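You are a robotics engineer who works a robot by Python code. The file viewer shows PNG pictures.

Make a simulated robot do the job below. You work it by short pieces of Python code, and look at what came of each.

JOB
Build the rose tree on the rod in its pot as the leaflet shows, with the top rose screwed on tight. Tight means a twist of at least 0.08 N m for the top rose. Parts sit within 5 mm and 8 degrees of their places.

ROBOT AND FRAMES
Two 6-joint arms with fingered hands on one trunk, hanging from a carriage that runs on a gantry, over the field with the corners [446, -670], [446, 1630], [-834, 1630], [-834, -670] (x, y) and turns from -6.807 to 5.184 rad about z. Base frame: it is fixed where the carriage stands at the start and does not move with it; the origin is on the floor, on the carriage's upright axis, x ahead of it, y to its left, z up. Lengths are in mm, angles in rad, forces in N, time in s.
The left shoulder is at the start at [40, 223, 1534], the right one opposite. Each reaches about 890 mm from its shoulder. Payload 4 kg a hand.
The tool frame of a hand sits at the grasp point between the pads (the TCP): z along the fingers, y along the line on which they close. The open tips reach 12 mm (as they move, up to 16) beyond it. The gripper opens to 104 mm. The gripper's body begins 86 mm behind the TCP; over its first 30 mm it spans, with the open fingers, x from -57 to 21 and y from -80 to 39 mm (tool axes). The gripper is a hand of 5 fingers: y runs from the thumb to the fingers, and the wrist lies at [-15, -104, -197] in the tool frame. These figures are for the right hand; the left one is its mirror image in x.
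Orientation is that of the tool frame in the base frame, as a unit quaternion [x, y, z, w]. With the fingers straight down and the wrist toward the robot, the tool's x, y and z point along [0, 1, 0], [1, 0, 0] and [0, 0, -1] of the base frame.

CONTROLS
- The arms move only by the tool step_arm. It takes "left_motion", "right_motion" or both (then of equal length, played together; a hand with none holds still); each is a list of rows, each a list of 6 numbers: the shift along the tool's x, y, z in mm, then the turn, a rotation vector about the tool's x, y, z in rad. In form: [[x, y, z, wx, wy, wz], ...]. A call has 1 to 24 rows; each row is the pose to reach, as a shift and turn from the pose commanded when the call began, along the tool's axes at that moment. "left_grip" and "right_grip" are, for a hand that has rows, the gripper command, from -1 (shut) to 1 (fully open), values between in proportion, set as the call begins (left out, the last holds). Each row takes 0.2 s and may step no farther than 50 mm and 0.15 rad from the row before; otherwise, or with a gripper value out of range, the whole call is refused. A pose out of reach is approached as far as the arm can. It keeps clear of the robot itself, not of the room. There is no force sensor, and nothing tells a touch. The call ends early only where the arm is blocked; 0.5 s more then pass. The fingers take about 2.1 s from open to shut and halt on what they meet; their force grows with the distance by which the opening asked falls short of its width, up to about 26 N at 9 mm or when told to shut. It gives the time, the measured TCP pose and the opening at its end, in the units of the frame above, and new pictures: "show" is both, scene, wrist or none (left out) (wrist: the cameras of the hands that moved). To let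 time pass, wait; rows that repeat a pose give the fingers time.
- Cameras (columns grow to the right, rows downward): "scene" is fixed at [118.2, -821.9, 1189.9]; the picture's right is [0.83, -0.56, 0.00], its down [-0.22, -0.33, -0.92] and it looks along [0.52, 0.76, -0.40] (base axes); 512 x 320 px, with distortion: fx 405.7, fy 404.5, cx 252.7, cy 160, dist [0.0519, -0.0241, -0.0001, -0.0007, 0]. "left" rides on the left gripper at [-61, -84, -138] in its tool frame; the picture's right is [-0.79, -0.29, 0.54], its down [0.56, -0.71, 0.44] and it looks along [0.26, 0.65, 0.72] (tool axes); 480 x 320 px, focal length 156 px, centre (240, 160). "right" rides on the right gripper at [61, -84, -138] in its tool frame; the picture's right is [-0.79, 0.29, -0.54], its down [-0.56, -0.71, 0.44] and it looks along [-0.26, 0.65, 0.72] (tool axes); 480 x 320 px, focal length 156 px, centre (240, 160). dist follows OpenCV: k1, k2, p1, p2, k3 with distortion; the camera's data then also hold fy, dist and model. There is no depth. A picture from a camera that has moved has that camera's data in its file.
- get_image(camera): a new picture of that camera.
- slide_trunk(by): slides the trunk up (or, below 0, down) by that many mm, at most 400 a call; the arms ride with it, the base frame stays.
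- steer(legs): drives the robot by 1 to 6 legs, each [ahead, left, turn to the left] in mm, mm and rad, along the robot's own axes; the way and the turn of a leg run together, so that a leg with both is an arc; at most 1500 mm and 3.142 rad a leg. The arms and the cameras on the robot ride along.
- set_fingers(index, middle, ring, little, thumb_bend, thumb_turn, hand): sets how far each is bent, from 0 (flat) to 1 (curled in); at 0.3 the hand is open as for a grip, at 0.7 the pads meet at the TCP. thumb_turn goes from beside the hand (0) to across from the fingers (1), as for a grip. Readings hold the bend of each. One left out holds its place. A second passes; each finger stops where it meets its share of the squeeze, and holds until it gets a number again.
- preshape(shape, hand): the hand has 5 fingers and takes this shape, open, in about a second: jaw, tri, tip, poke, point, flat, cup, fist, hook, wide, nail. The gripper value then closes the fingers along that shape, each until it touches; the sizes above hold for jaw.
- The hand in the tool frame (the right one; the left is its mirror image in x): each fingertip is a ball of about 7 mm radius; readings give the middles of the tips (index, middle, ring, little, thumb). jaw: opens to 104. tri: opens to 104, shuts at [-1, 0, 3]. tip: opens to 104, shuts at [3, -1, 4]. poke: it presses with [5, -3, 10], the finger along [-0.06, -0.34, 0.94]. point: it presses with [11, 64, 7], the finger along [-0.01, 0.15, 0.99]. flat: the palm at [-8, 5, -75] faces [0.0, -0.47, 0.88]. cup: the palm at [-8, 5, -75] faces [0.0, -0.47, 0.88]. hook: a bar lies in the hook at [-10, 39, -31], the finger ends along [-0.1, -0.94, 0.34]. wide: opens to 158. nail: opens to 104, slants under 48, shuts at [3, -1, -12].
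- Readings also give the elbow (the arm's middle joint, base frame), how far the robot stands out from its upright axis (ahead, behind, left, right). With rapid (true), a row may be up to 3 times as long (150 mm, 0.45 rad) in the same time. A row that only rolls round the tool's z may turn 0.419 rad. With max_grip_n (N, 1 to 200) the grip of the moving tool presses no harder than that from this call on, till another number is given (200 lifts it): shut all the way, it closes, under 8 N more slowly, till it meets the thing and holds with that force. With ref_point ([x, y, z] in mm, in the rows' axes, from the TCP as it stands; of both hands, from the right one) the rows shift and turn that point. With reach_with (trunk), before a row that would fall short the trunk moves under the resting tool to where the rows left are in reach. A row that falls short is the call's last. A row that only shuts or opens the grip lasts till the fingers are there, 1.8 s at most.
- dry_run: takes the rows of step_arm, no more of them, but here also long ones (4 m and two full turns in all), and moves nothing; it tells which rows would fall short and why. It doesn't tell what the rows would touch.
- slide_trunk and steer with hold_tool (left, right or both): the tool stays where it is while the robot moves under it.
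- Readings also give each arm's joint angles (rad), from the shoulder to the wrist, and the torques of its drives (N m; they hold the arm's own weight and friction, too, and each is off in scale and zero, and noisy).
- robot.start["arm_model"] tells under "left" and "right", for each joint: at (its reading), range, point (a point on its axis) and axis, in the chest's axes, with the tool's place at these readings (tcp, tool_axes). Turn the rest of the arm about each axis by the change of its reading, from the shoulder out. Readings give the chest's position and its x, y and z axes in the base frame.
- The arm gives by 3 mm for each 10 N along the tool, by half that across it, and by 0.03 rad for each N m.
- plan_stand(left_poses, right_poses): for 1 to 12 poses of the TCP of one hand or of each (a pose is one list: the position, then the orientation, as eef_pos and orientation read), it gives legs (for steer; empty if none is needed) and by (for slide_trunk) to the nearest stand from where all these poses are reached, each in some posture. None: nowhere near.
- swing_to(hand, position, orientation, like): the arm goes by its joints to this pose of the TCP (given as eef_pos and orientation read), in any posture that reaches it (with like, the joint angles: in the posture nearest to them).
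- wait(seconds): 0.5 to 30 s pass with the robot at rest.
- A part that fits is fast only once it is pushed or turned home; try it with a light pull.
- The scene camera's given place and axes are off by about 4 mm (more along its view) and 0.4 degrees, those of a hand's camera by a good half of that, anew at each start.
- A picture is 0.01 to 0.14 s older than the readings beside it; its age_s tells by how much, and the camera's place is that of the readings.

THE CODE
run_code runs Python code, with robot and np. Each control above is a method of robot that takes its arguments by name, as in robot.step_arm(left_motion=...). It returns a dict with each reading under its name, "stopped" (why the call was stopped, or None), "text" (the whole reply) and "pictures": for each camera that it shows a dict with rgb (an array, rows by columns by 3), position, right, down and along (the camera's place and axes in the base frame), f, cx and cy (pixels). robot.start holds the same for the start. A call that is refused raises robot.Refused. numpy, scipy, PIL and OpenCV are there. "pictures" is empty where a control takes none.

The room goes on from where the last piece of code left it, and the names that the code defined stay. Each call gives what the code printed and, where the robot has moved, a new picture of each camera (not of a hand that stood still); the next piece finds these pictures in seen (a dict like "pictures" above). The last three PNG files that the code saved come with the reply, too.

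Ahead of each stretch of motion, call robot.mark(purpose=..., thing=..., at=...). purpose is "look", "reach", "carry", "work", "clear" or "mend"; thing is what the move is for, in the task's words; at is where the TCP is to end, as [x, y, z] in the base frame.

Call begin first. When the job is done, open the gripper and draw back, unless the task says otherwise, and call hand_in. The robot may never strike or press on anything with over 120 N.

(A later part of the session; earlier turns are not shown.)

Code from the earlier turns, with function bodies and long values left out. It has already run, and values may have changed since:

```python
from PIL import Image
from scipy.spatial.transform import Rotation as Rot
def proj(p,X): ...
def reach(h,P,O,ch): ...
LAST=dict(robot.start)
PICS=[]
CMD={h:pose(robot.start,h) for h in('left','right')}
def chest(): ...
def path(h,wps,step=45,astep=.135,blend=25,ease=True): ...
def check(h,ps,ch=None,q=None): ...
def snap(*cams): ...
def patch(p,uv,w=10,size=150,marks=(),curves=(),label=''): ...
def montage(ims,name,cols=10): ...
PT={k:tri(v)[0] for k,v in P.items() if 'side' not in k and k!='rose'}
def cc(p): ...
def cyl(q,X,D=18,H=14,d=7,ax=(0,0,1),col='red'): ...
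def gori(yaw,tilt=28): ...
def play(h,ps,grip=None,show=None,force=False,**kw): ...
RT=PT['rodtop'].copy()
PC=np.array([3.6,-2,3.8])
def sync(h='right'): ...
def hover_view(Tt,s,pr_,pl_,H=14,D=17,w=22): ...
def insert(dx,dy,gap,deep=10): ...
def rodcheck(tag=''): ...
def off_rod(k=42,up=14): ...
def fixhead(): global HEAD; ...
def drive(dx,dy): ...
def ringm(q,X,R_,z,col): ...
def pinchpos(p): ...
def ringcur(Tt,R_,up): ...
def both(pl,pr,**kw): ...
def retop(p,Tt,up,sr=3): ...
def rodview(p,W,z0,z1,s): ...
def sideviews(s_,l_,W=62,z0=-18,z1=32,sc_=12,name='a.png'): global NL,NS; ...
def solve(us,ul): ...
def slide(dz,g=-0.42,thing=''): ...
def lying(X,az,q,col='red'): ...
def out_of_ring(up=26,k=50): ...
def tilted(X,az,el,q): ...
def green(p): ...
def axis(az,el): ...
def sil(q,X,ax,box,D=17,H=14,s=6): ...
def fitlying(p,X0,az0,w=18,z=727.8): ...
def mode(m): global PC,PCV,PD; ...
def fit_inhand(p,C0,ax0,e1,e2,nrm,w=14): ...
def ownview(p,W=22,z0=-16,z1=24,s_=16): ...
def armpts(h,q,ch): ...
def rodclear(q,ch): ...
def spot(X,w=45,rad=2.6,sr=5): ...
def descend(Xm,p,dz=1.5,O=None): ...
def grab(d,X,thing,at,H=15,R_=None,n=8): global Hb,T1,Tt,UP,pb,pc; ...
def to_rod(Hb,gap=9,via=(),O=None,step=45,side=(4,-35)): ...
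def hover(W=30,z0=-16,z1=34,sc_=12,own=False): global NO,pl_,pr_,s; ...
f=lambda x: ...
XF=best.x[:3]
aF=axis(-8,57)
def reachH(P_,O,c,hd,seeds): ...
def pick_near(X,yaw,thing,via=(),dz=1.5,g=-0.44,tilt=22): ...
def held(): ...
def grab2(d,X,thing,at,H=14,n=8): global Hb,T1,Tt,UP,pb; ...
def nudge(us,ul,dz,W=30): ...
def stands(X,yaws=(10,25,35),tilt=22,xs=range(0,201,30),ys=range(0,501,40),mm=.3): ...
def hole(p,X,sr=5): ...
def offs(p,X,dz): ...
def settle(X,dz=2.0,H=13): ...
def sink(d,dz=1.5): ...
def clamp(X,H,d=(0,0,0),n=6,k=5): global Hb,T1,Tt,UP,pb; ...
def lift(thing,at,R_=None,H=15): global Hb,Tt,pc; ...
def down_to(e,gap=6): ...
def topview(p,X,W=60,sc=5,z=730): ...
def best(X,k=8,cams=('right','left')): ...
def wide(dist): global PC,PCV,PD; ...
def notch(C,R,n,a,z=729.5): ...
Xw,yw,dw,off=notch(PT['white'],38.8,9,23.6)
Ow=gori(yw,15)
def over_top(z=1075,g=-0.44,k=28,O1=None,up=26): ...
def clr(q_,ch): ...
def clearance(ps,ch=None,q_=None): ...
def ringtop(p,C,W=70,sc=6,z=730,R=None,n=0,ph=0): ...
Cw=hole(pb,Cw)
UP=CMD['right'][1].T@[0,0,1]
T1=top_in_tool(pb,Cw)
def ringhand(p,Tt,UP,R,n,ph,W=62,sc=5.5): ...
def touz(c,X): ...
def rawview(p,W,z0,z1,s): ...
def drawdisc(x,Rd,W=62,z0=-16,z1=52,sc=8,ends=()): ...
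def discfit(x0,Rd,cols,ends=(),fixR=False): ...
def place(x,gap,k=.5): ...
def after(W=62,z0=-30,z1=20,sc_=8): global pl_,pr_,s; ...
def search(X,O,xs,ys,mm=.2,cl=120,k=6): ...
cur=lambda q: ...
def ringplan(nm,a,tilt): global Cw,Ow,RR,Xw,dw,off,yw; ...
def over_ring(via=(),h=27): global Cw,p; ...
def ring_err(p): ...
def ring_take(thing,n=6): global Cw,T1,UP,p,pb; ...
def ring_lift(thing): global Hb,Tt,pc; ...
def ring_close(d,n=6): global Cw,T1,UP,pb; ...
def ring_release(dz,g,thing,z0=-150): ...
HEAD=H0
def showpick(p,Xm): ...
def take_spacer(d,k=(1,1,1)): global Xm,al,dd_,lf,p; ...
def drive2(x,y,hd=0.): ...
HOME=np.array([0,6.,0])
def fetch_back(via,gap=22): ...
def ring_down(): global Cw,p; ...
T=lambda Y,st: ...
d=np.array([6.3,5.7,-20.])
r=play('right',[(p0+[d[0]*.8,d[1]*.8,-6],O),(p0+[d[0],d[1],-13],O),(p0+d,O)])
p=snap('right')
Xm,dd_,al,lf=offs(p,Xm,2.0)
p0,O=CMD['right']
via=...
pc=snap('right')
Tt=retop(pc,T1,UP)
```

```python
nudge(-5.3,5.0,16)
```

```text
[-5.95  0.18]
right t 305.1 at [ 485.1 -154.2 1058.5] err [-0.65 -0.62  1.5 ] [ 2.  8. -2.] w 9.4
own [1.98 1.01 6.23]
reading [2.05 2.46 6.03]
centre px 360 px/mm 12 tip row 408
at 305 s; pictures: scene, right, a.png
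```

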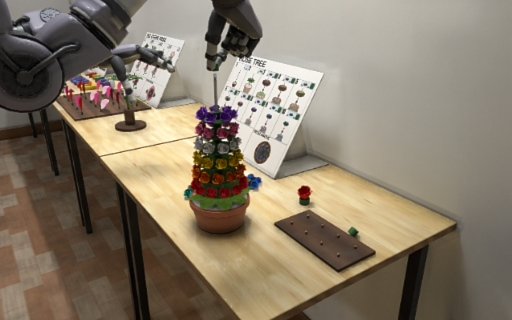

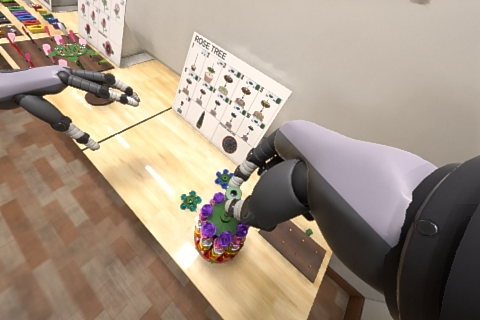

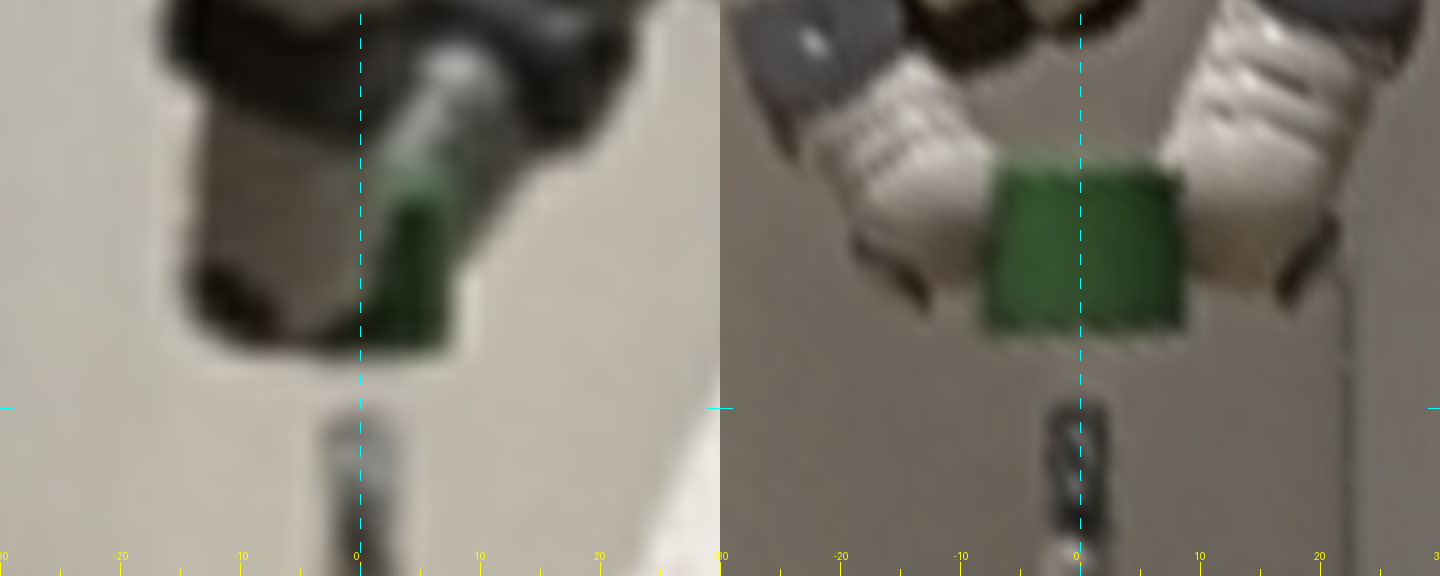

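```python
e=solve(-.6,.4);print(e)
p0,O=CMD['right'];r=play('right',[(p0+[-e[0],-e[1],-z],O) for z in(2,6,12,19)]);print(r['right_joint torques']);after(30,-24,20,12)
```

```text
[-0.58  0.19]
right t 306.6 at [ 485.3 -155.2 1038.4] err [-1.03 -1.43  0.4 ] [ 2.  8. -2.] w 9.4
[11.69, -0.31, -0.07, 6.71, -0.16, 0.45, 0.02]
centre px 360 px/mm 12 tip row 240
at 307 s; pictures: scene, right, a.png, b.png
```

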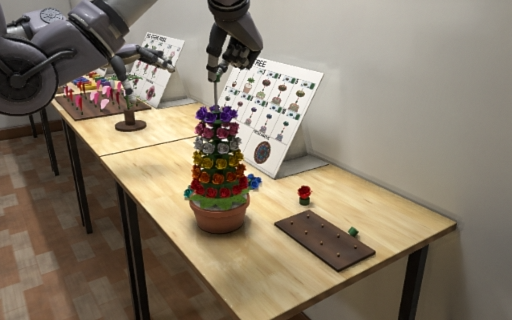

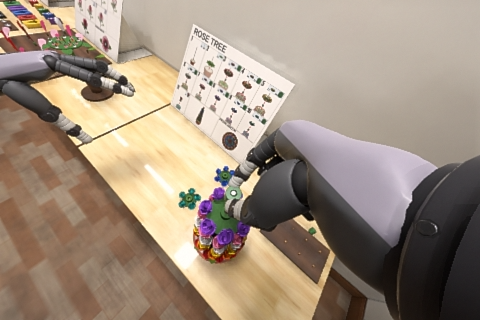

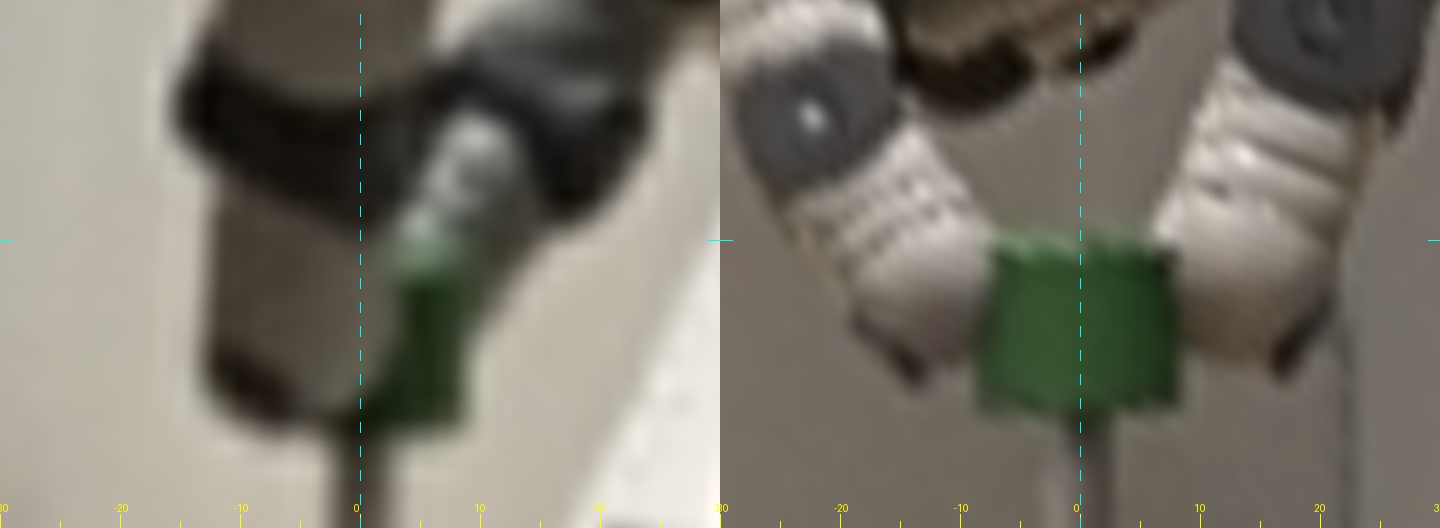

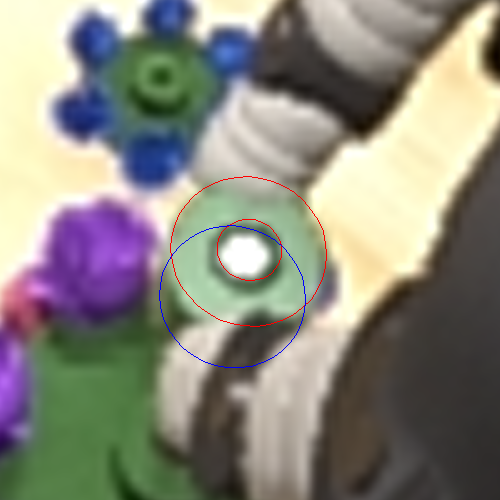

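```python
robot.mark(purpose='carry',thing='spacer',at=(CMD['right'][0]-[0,0,56]).tolist())
slide(56,g=-0.52,thing='spacer')
pp=[p for p in PICS if p['cam']=='right' and p['rd'] and abs(p['rd']['time']-274.2)<.2][0];PT['teal']=hole(pp,PT['teal']);print(PT['teal'])
ringtop(pp,PT['teal'],45,7,R=22.8,n=5,ph=33.3).save('b.png')
g=ringplan('blue',-51.3,5)
Ot=gori(35,15);ch=np.array([120,275,1409.]);p0=np.array([500+120,-178+275,1072.])
q0=reach('right',p0,Ot,ch)[1];old=CMD['right'];CMD['right']=(p0,Ot)
ps=path('right',[(Xw+[0,25,120]-Ow@PC,Ow,45),(Xw+[0,0,62]-Ow@PC,Ow,45),(Xw+[0,0,27]-Ow@PC,Ow,28),(Xw-Ow@PC,Ow,28)]);CMD['right']=old;clearance(ps[::2]+ps[-1:],ch,q0)
```

```text
right t 307.6 at [ 484.2 -156.9  980.5] err [-2.13 -3.13 -1.5 ] [ 2.  8. -2.] w 9.3
moved [ -1.1  -1.7 -57.9] [10.21, 0.52, 0.06, 6.75, -0.44, 0.21, -0.1]
right t 309.3 at [ 484.  -157.2  980.7] err [-2.33 -3.43 -1.3 ] [ 0.  6. -2.] w 24.8
rod [-0.55, 2.45] [0.1, -1.25]
[497.05 -18.9  734.55]
[626.27 -42.33 729.5 ] -51.3 67.34167657184115
[ 620.   87. 1053.] 0.28 [292, 228] [279.0, 50.0, 1084.0]
[ 621.   66. 1014.] 0.31 [322, 221] [248.0, 65.0, 1075.0]
[622.  45. 975.] 0.22 [348, 213] [226.0, 80.0, 1071.0]
[622.  24. 937.] 0.16 [364, 205] [214.0, 91.0, 1070.0]
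[623.   3. 898.] 0.13 [367, 204] [215.0, 95.0, 1070.0]
[624. -18. 860.] 0.15 [355, 210] [229.0, 92.0, 1073.0]
[624. -47. 788.] 0.29 [326, 186] [245.0, 67.0, 1074.0]
[624. -47. 733.] 0.33 [304, 186] [273.0, 61.0, 1082.0]
[624. -47. 733.] 0.33 [304, 186] [273.0, 61.0, 1082.0]
at 309 s; pictures: scene, right, a.png, b.png
```

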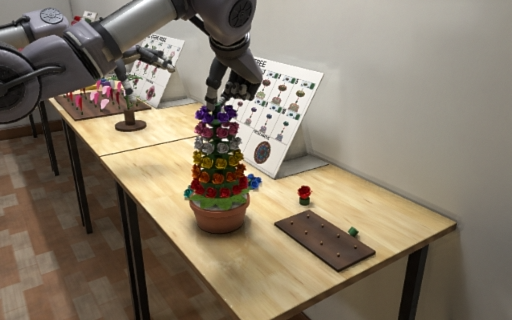

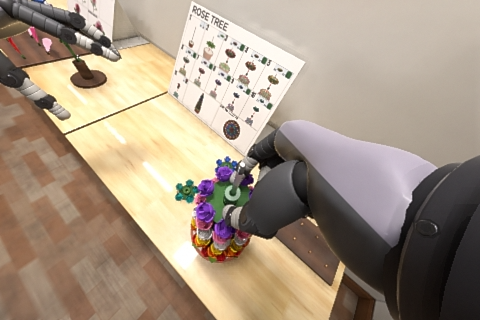

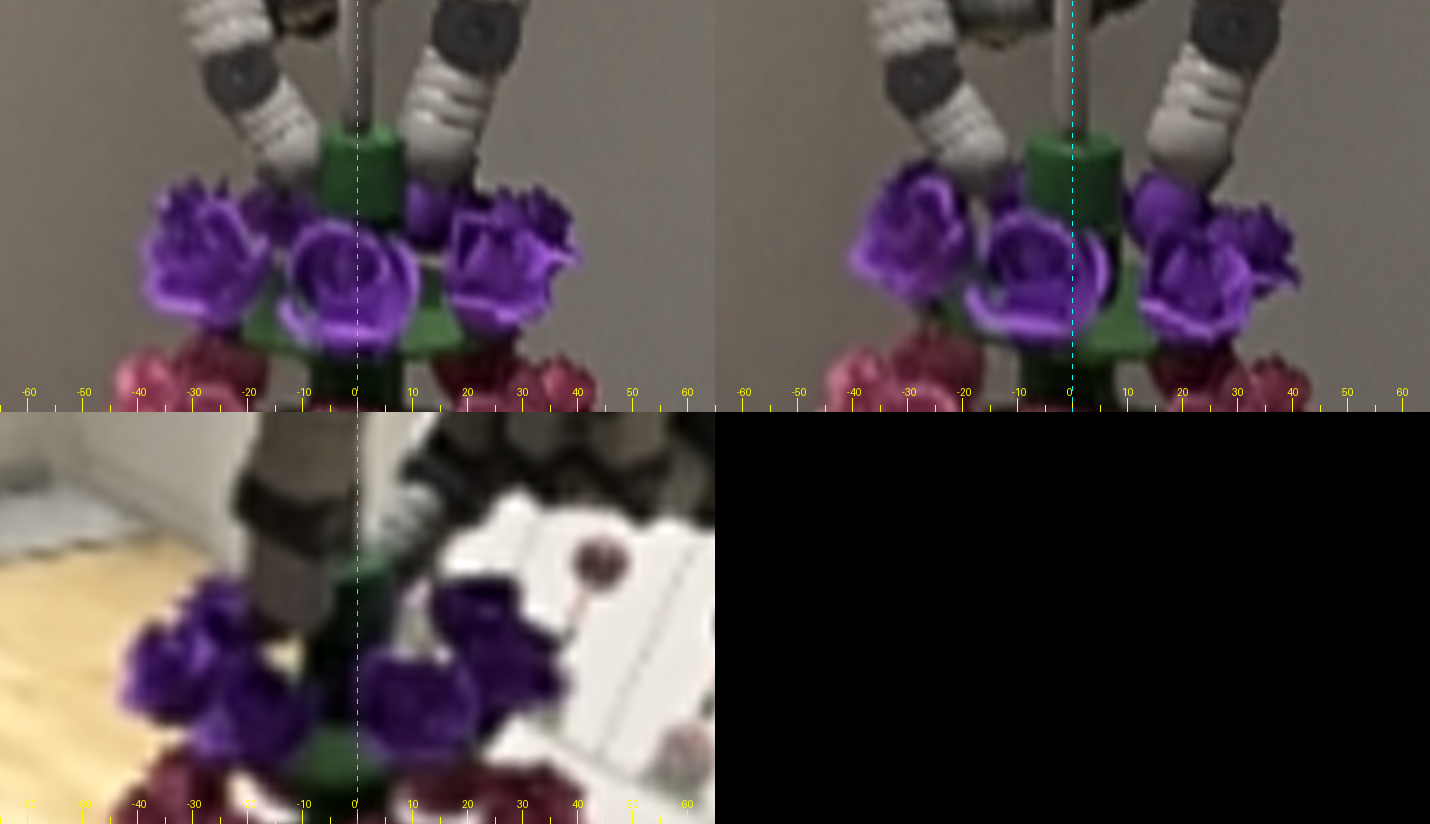

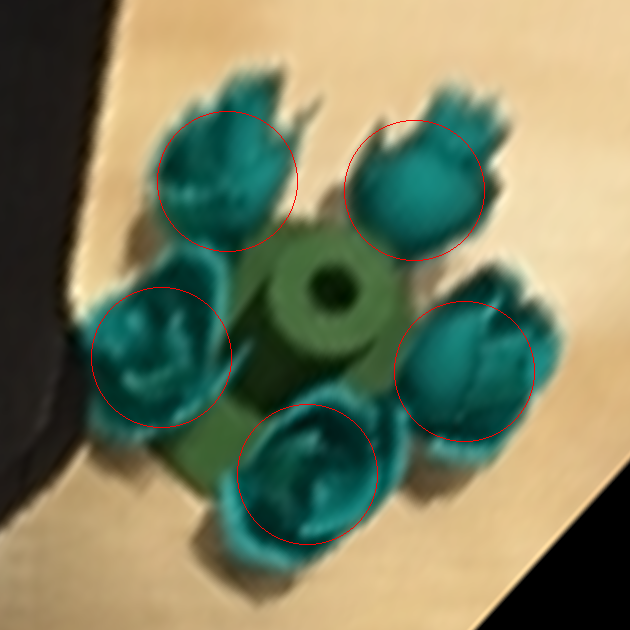

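```python
robot.mark(purpose='reach',thing='blue ring',at=Xw.tolist())
over_top(1072,g=-0.52,O1=Ot,up=24)
s_,l_=snap('scene','left');montage([rodview(p,58,-130,10,5)[0] for p in(l_,s_)],'b.png',2)
drive2(120,278)
def over_ring(via=(),h=27,g=None):
    global p,Cw
    sync();T=lambda Y,st:(np.array(Y)-Ow@PC,Ow,st)
    ps=path('right',list(via)+[T(Xw+[0,0,h+35],45),T(Xw+[0,0,h],28)]);print(check('right',ps)[:2])
    r=play('right',ps,grip=g,max_grip_n=20);print(r['right_joint torques'],r['chest position'])
    p=snap('right');Cw=hole(p,Cw);print(Cw,pinchpos(p));ringtop(p,Cw,60,7,R=RR[0],n=RR[1],ph=RR[2]).save('a.png')
over_ring(via=[(Xw+[0,15,90]-Ow@PC,Ow,45)],g=g)
```

```text
right t 310.8 at [ 498.7 -180.  1074.5] err [1.16 1.66 2.5 ] [ 1.  8. -2.] w 25.1
steer 313.1 [118.5, 271.6, 1409.0] -0.0081 [620.1, 80.9, 1074.2]
(0.18, 0.19)
right t 316.9 at [620.8 -49.6 761.3] err [-2.87 -2.75  1.39] [-0. 10. -2.] w 71.9
[10.69, 0.57, 0.06, 6.65, -1.0, 0.15, -0.01] [118.6, 271.9, 1409.0]
[625.96 -42.74 734.53] [623.72 -48.09 758.61]
at 317 s; pictures: scene, right, left, b.png, a.png
```

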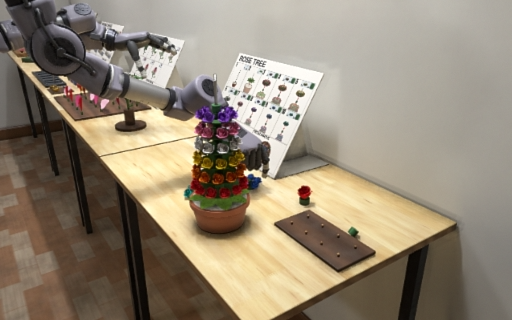

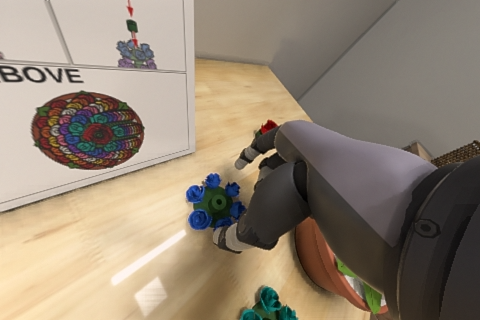

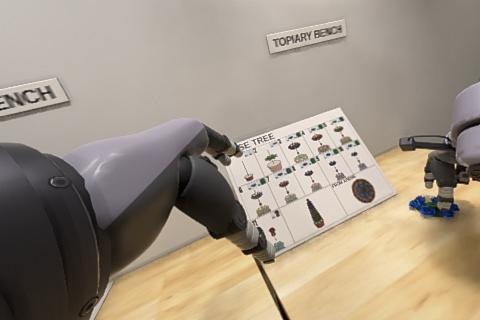

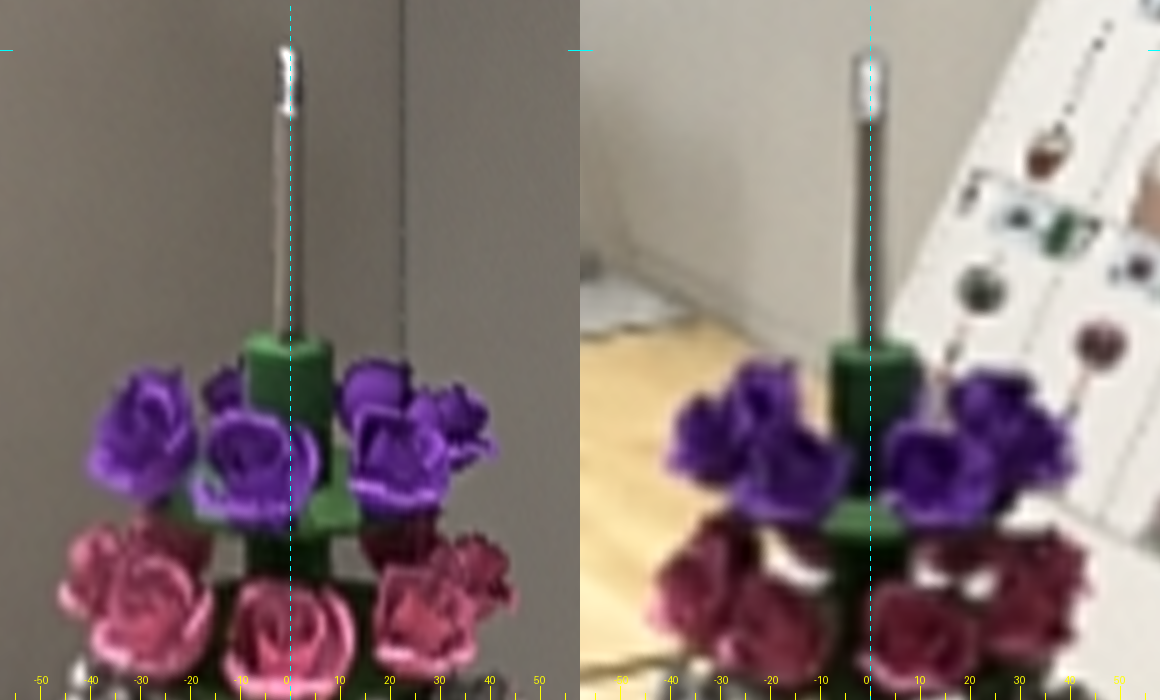

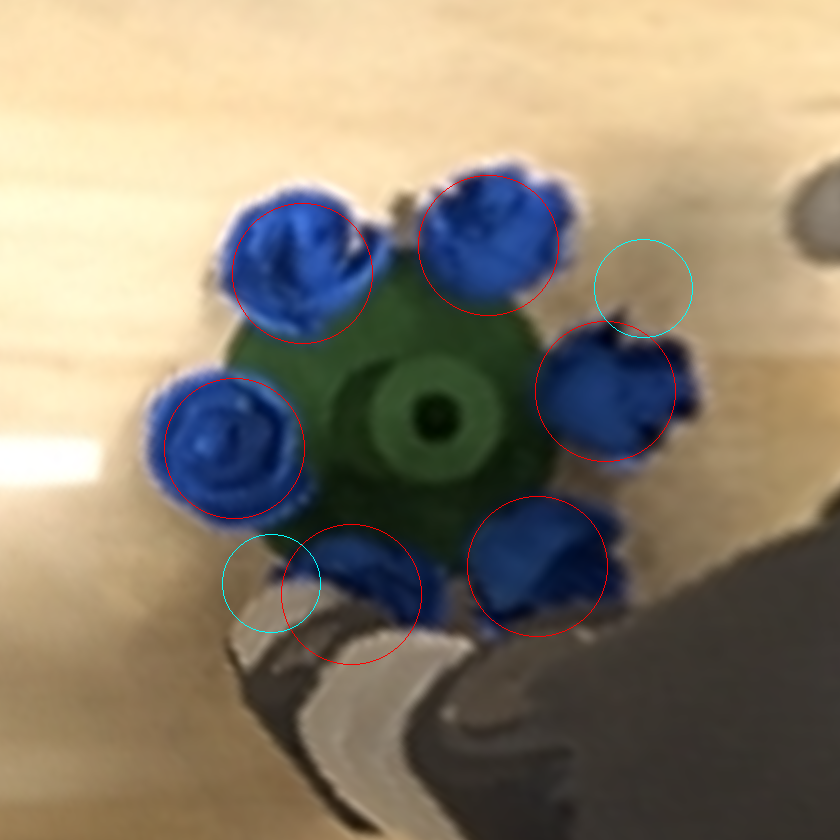

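```python
d,ok=ring_down()
if ok: ring_close(d*.8)
```

```text
right t 318.1 at [621.9 -41.2 731.2] err [-3.25 -0.64  0.09] [-0. 10. -2.] w 71.6
[11.34, 0.82, -0.09, 4.93, -0.91, 0.06, 0.04]
ring moved [1.53 0.24 0.  ] left to go [ 0.88 -1.07  1.59]
right t 319.6 at [621.3 -42.4 733. ] err [-4.56 -0.98  0.62] [-0. 10. -2.] w 53.0
[ 8.1 31.   3.4] [ -0.1 -35.9   3.3] apart 67.4 expected 67.3 [11.42, 0.31, -0.02, 5.99, -0.98, 0.01, 0.02]
ring moved [-1.49  0.03  0.  ] [625.41 -39.96 729.45]
[ 2.22  1.47 -2.04]
at 320 s; pictures: scene, right, b.png, a.png
```

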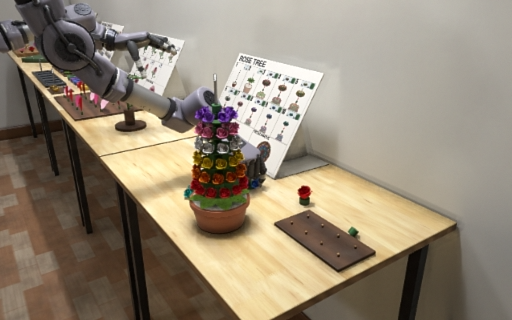

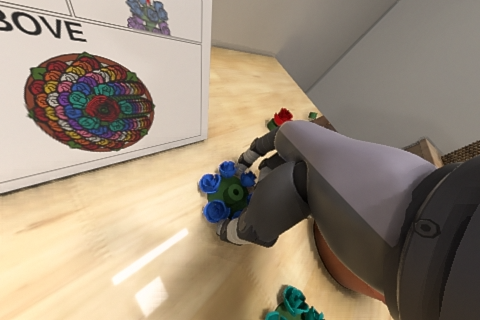

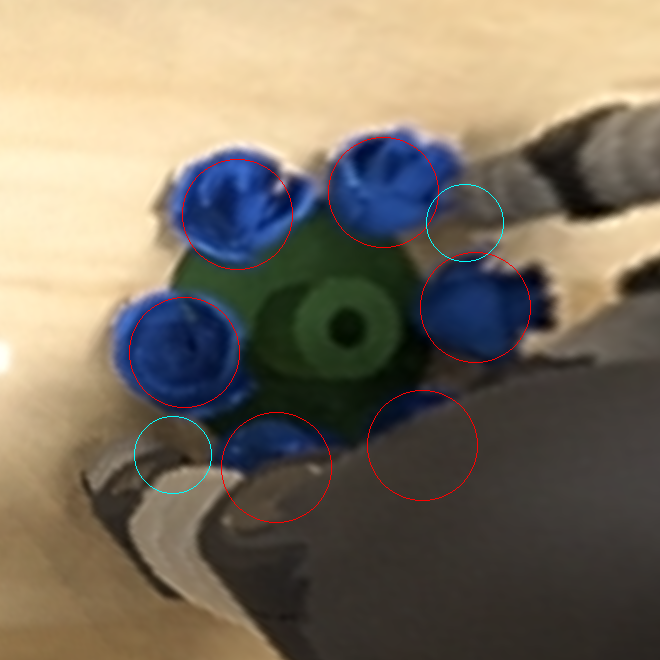

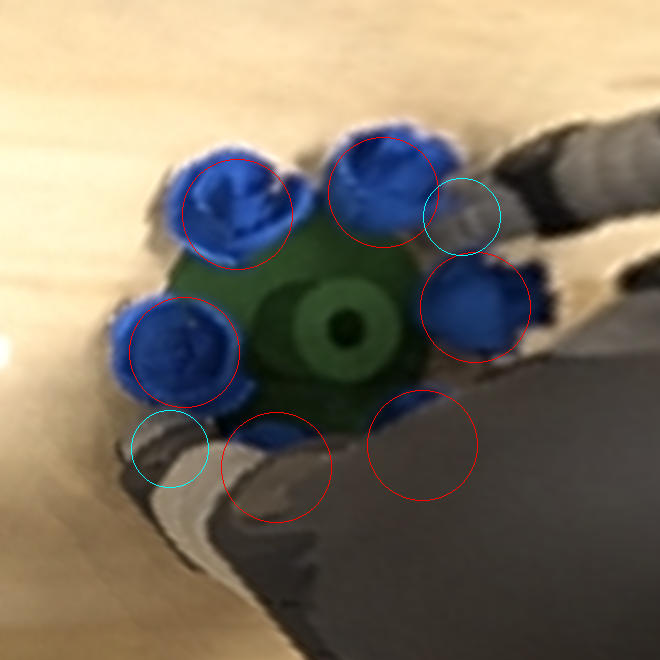

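```python
robot.mark(purpose='carry',thing='blue ring',at=(RT+[0,0,20]).tolist())
Tt=T1;Hb=Tt-15*UP;OT=gori(50,5);RB=np.array([2.,4.,0]);p0,O=CMD['right']
via=[(p0+[0,0,5],O,5),(p0+[0,0,26],O,14),(p0+[0,15,80],O,40),(p0+[-5,70,220],gori(10,5),45)]
ch=chest();Rz=Rot.from_euler('z',HEAD).as_matrix();tg=Rz@(RT+RB+[0,0,22]-OT@Hb-HOME)+np.r_[ch[:2],0]
ps=path('right',via+[(tg,Rz@OT,42)]);print(len(ps));clearance(ps[::2]+ps[-1:])
```

```text
17
[626. -41. 737.] 0.28 [306, 192] [273.0, 64.0, 1084.0]
[626. -36. 777.] 0.24 [326, 197] [252.0, 73.0, 1078.0]
[625. -19. 831.] 0.17 [351, 200] [227.0, 85.0, 1073.0]
[624.  -5. 867.] 0.17 [363, 186] [211.0, 84.0, 1070.0]
[623.   9. 902.] 0.21 [362, 178] [206.0, 78.0, 1068.0]
[621.  23. 937.] 0.29 [349, 180] [212.0, 65.0, 1068.0]
[617.  47. 979.] 0.31 [335, 199] [228.0, 61.0, 1071.0]
[ 610.   79. 1026.] 0.25 [322, 231] [255.0, 71.0, 1079.0]
[ 603.  111. 1073.] 0.12 [313, 263] [291.0, 87.0, 1093.0]
[ 603.  111. 1073.] 0.12 [313, 263] [291.0, 87.0, 1093.0]
at 320 s; pictures: none, as the robot has not moved
```

```python
e=fetch_back(via)
pc=snap('right');Tt=retop(pc,T1,UP);Hb=Tt-15*UP;print(Tt-T1)
hover(62,-16,52,8)
```

```text
right t 323.5 at [ 601.3  108.7 1074.7] err [-1.73 -1.9   1.41] [ 0.  4. -2.] w 50.0
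tips apart 65.5
steer 325.7 [0.6, 2.1, 1409.6] 0.014 [486.8, -150.2, 1073.7]
tips apart 64.8
hole - tip [ 2.32  5.09 22.58]
[-0.55  1.38 -0.05]
own [ 3.04  5.43 22.73]
reading [ 4.37  5.84 22.41]
centre px 496 px/mm 8 tip row 416
at 326 s; pictures: scene, right, left, a.png
```

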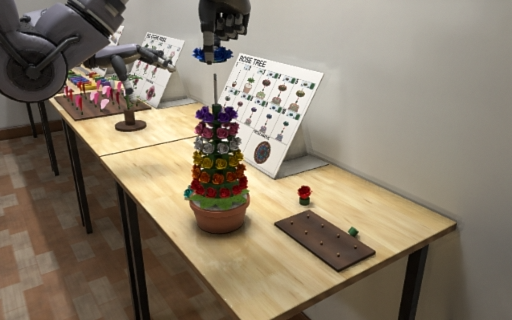

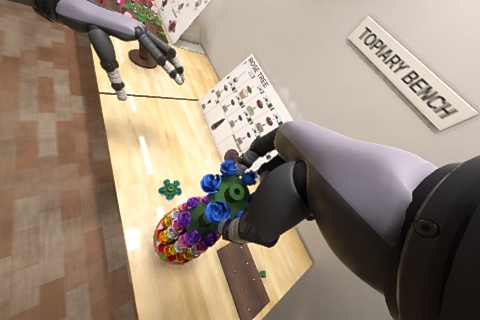

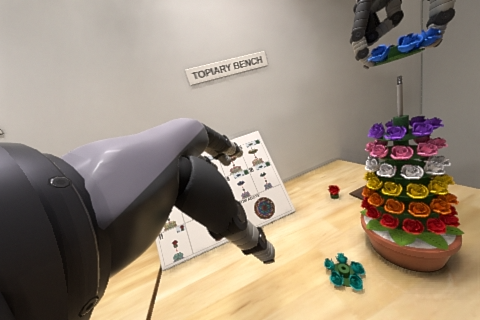

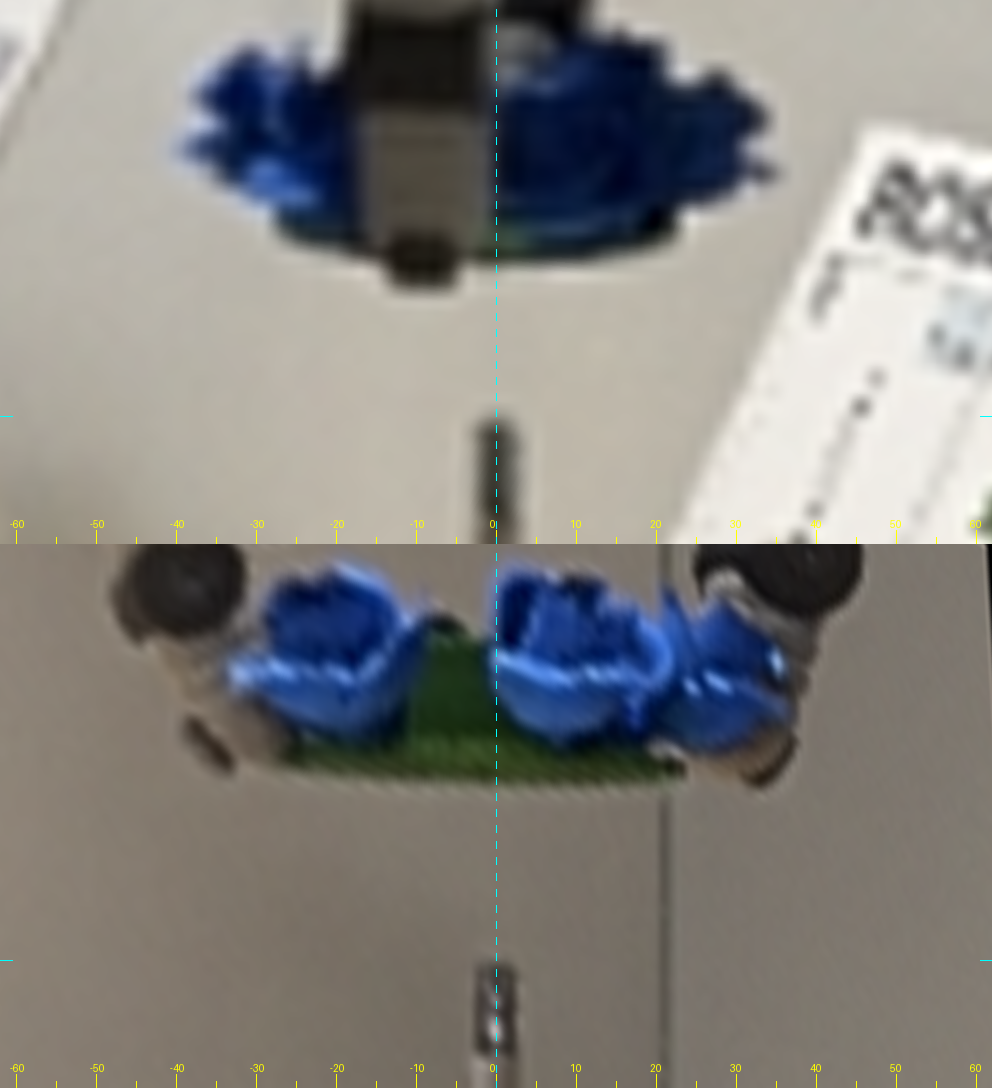

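```python
x=discfit(np.array([-.2,4.3,23.5,-.015,-.02]),25.4,[list(range(-25,-15,2))+list(range(-2,22,2)),list(range(-24,22,2))],[(1,-1,-27.6),(1,1,23.7),(0,1,23.1),(0,-1,-28.1)])
im=Image.open('a.png');im.save('b.png')
assert np.abs(x[3:5]).max()<.1 and abs(x[2]-23.5)<3 and np.linalg.norm(x[:2]-[-.2,4.3])<3
place(x,6,k=.85);hover(50,-16,40,10);print(LAST['right_joint torques'])
```

```text
centre [-0.43  4.44 23.47] tilt deg [-0.69 -2.55] R 25.52 sd [0.22 0.31 0.12 0.   0.01 0.18] rms 0.41
right t 327.2 at [ 487.4 -152.6 1055.4] err [ 0.04  1.56 -0.94] [-1.  6. -2.] w 49.8
own [2.62 2.73 5.59]
reading [4.82 2.92 3.99]
centre px 500 px/mm 10 tip row 400
[12.5, -1.88, 0.28, 5.69, -0.19, 0.46, -0.03]
at 327 s; pictures: scene, right, b.png, a.png
```

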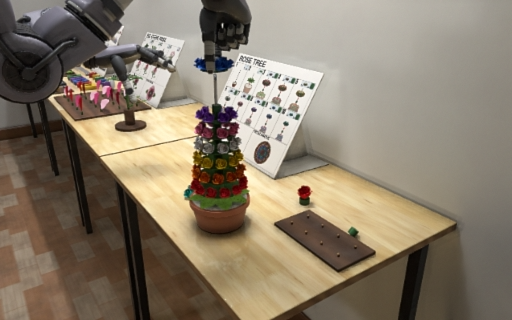

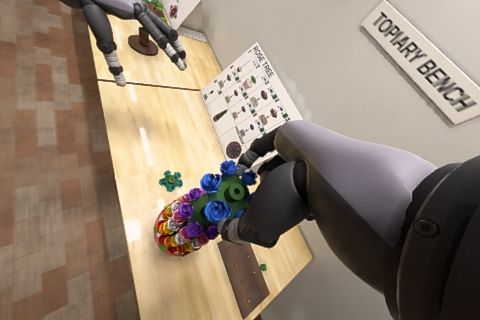

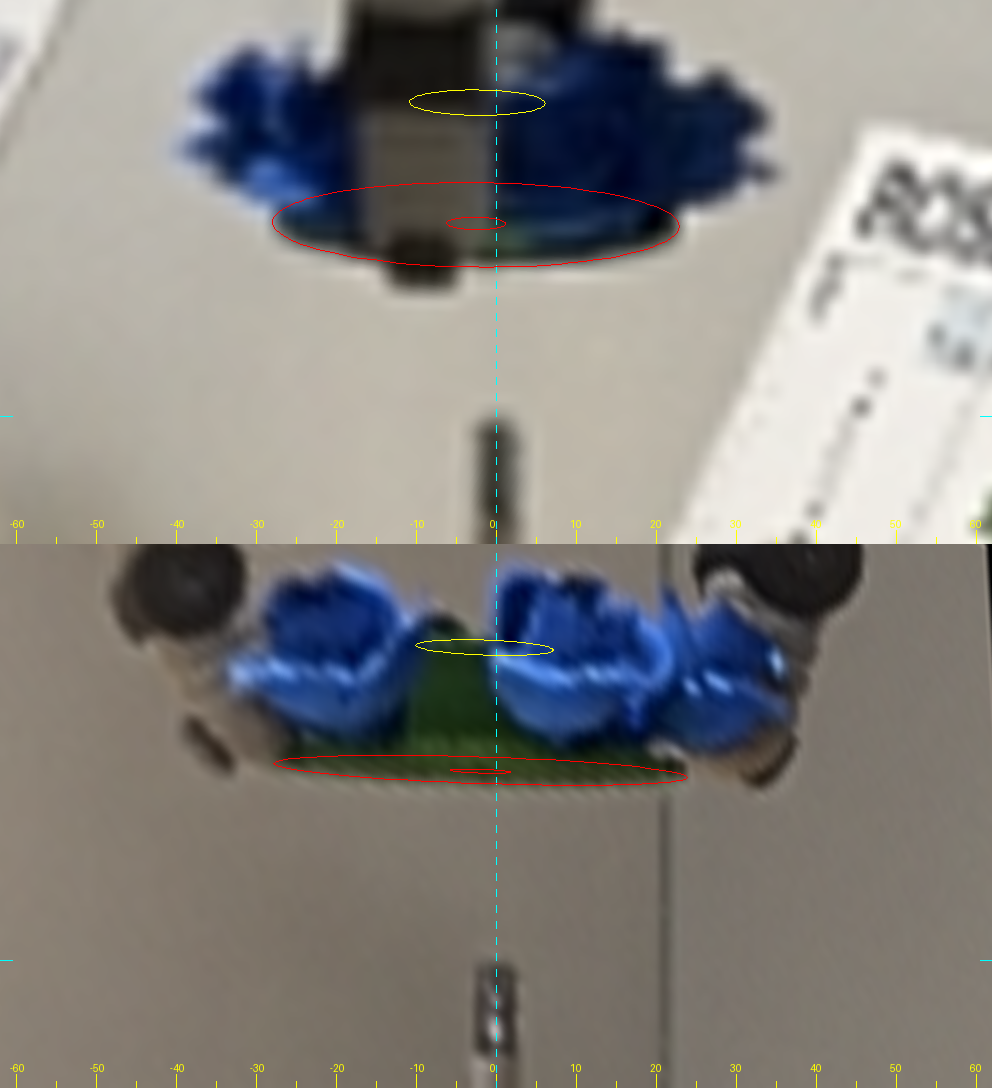

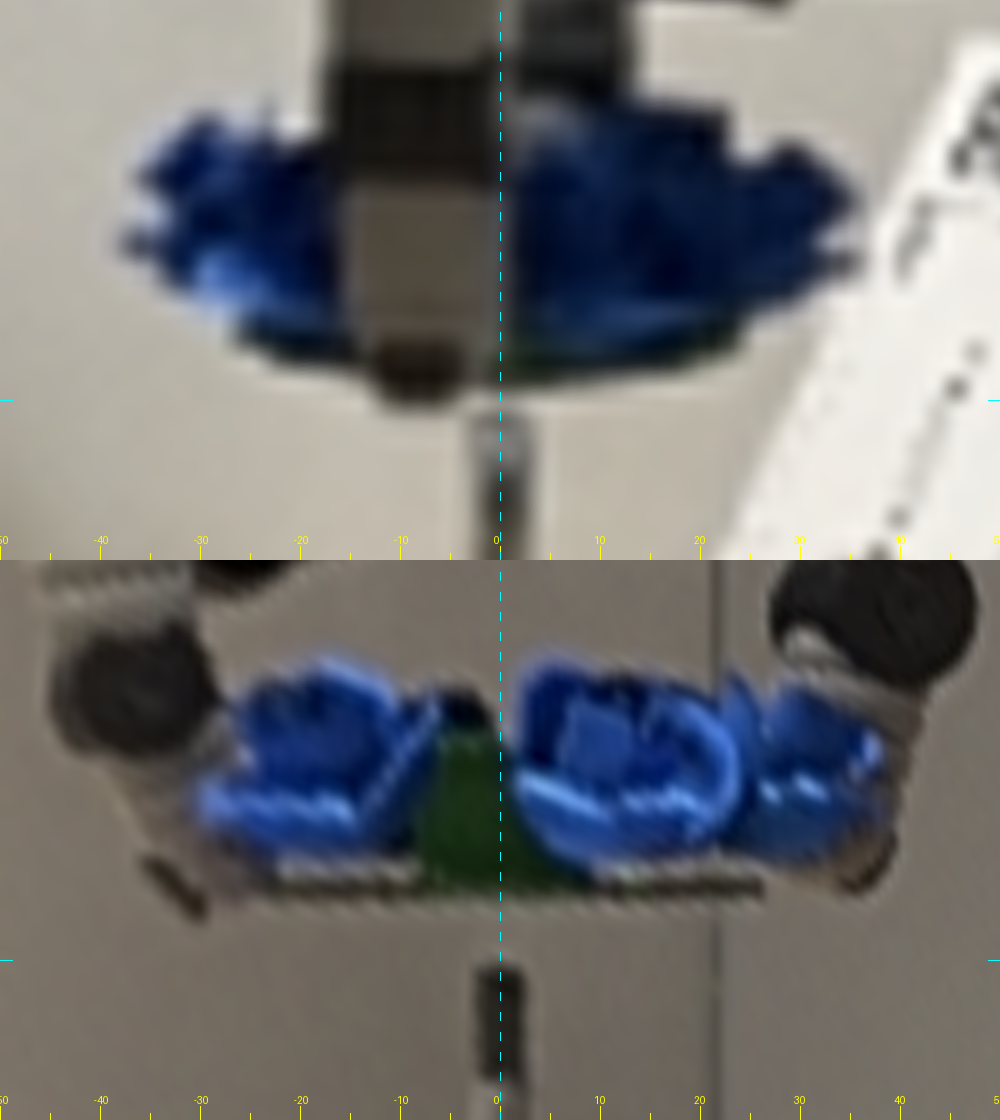

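```python
e=solve(-1.1,.7);print(e);insert(-e[0],-e[1],6.8,deep=13);after(50,-30,20,10)
```

```text
[-1.05  0.38]
right t 328.6 at [ 486.4 -154.4 1037.2] err [-2.    0.14  0.66] [-3.  9. -5.] w 49.8
[11.49, -1.86, -0.08, 6.49, -0.22, 0.5, -0.03]
centre px 500 px/mm 10 tip row 200
at 329 s; pictures: scene, right, a.png, b.png
```

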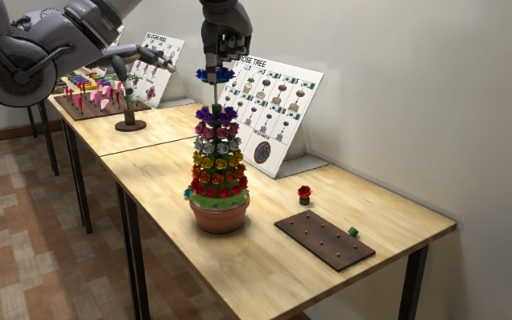

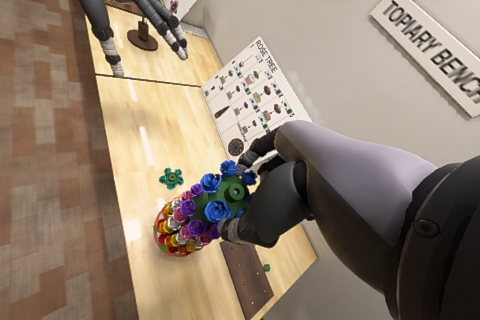

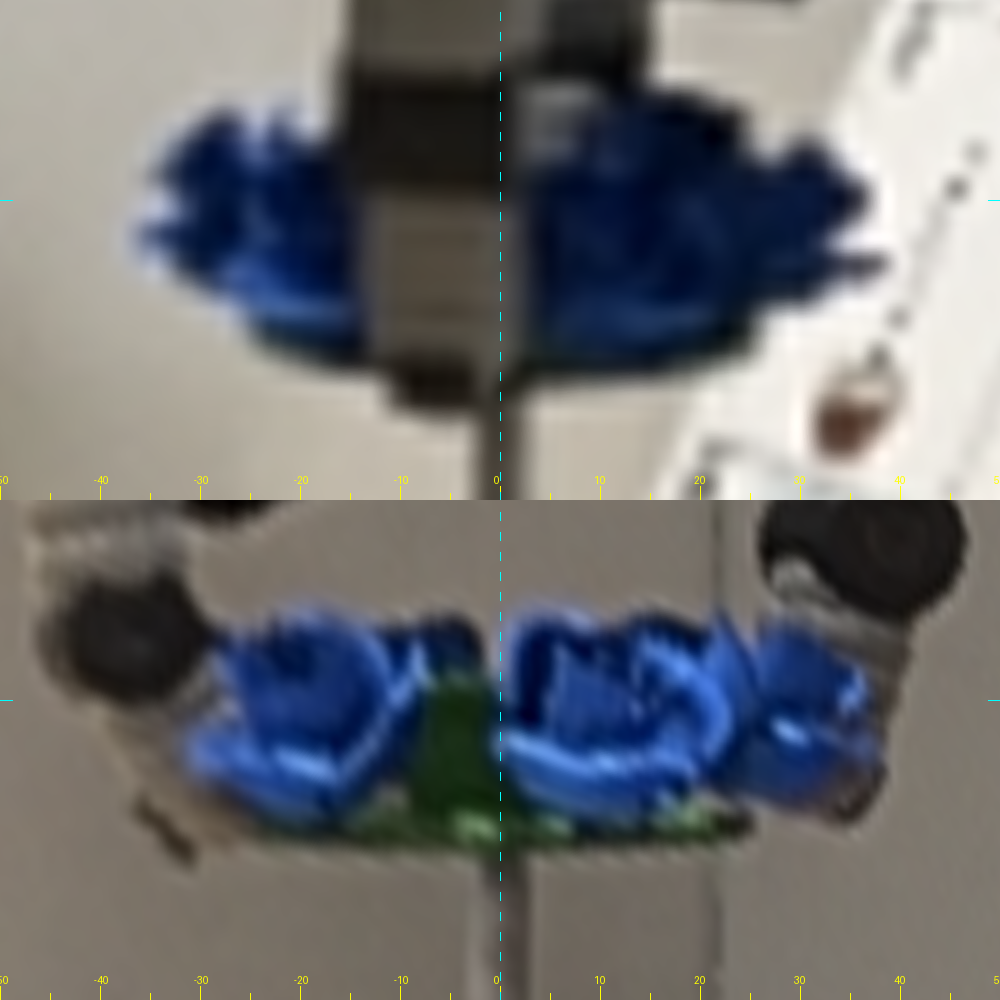

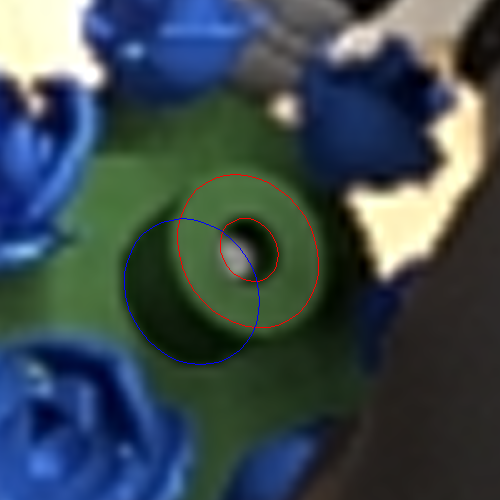

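```python
ring_release(43,0.33,'blue ring',z0=-120)
```

```text
right t 329.6 at [ 487.1 -153.8  992. ] err [-1.3   0.74 -1.54] [-3.  7. -2.] w 49.6
[10.8, -1.98, 0.1, 6.66, -0.17, 0.44, -0.02]
tips apart 64.8
right t 331.3 at [ 487.2 -153.8  992.1] err [-1.2   0.74 -1.44] [-2.  5. -5.] w 69.7
[11.31, -1.28, -0.01, 6.66, -0.15, 0.42, 0.01]
at 331 s; pictures: scene, right, a.png
```

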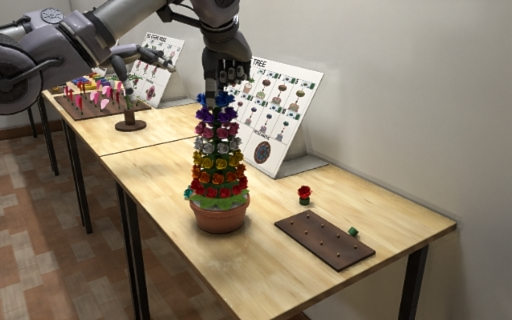

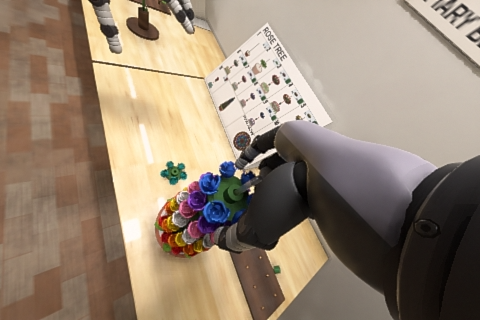

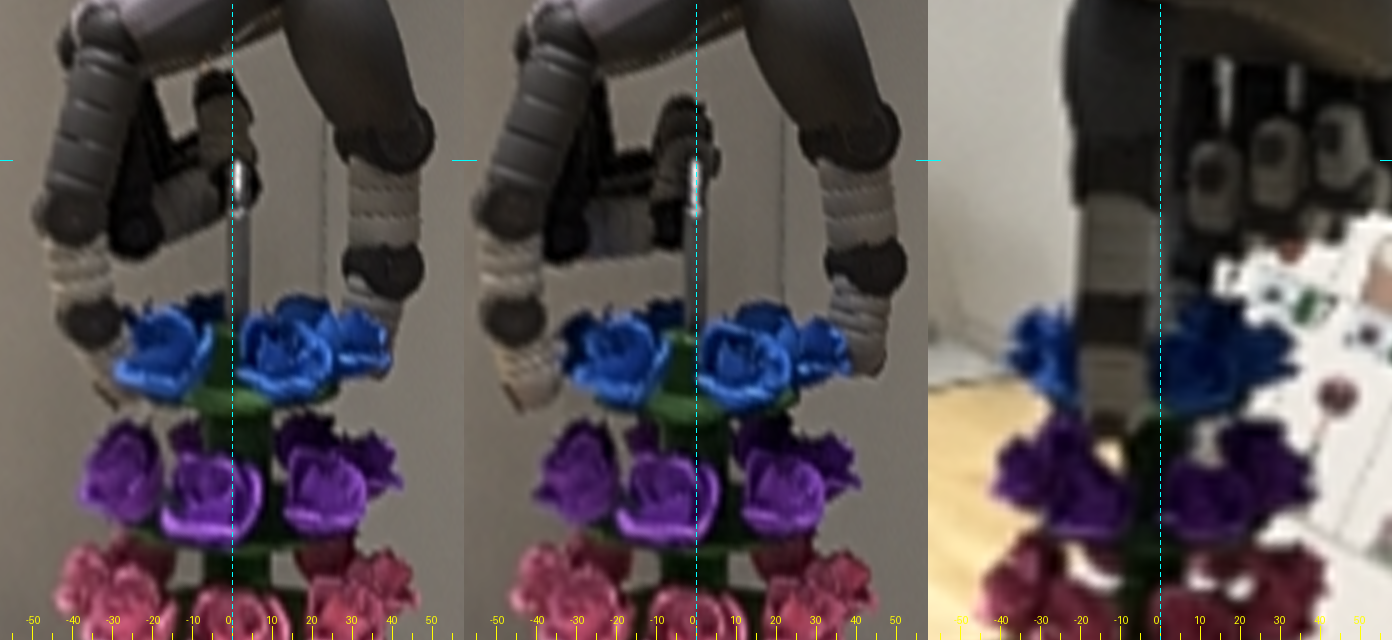

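```python
print(XF,aF)
c=[]
for i,p in enumerate(PICS):
    if not p['rd']: continue
    q=cc(p);v=XF-np.array(q['position'])
    if v@np.array(q['along'])<.4*np.linalg.norm(v): continue
    uv=proj(q,XF)[0]
    if not(8<uv[0]<472 and 8<uv[1]<312): continue
    g_=p['rgb'][int(uv[1])-1:int(uv[1])+2,int(uv[0])-1:int(uv[0])+2].reshape(-1,3).mean(0)
    if g_[1]>g_[0]*1.25: c.append((round(float(np.linalg.norm(v)/q['f']*(v@np.array(q['along'])/np.linalg.norm(v))),2),i,p['cam'],p['rd']['time']))
c=sorted(c);sel=[];
for x_ in c:
    if all(abs(x_[3]-y_[3])>1.5 or x_[2]!=y_[2] for y_ in sel): sel.append(x_)
print(sel[:14])
ims=[]
for k,i,cam,t in sel[:7]+[x_ for x_ in sel if x_[2]=='scene'][-1:]:
    q=cc(PICS[i]);ims.append(patch(PICS[i],proj(q,XF)[0],28/k,350,curves=cyl(q,XF+7*aF,17,14,ax=aF),label='%s %s'%(cam,t)))
montage(ims,'a.png',4)
```

```text
[ 678.43 -353.21  730.18] [ 0.54 -0.08  0.84]
[(1.03, 120, 'right', 115.3), (1.27, 99, 'right', 88.6), (1.28, 91, 'right', 85.0), (1.28, 101, 'right', 91.7), (1.37, 106, 'right', 96.9), (1.51, 108, 'right', 99.7), (1.69, 15, 'right', 14.0), (1.7, 14, 'right', 12.3), (1.79, 11, 'right', 8.8), (1.8, 25, 'right', 25.8), (1.85, 16, 'right', 16.0), (1.85, 55, 'right', 50.1), (1.85, 56, 'right', 52.5), (1.91, 34, 'right', 34.9)]
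at 331 s; pictures: a.png
```

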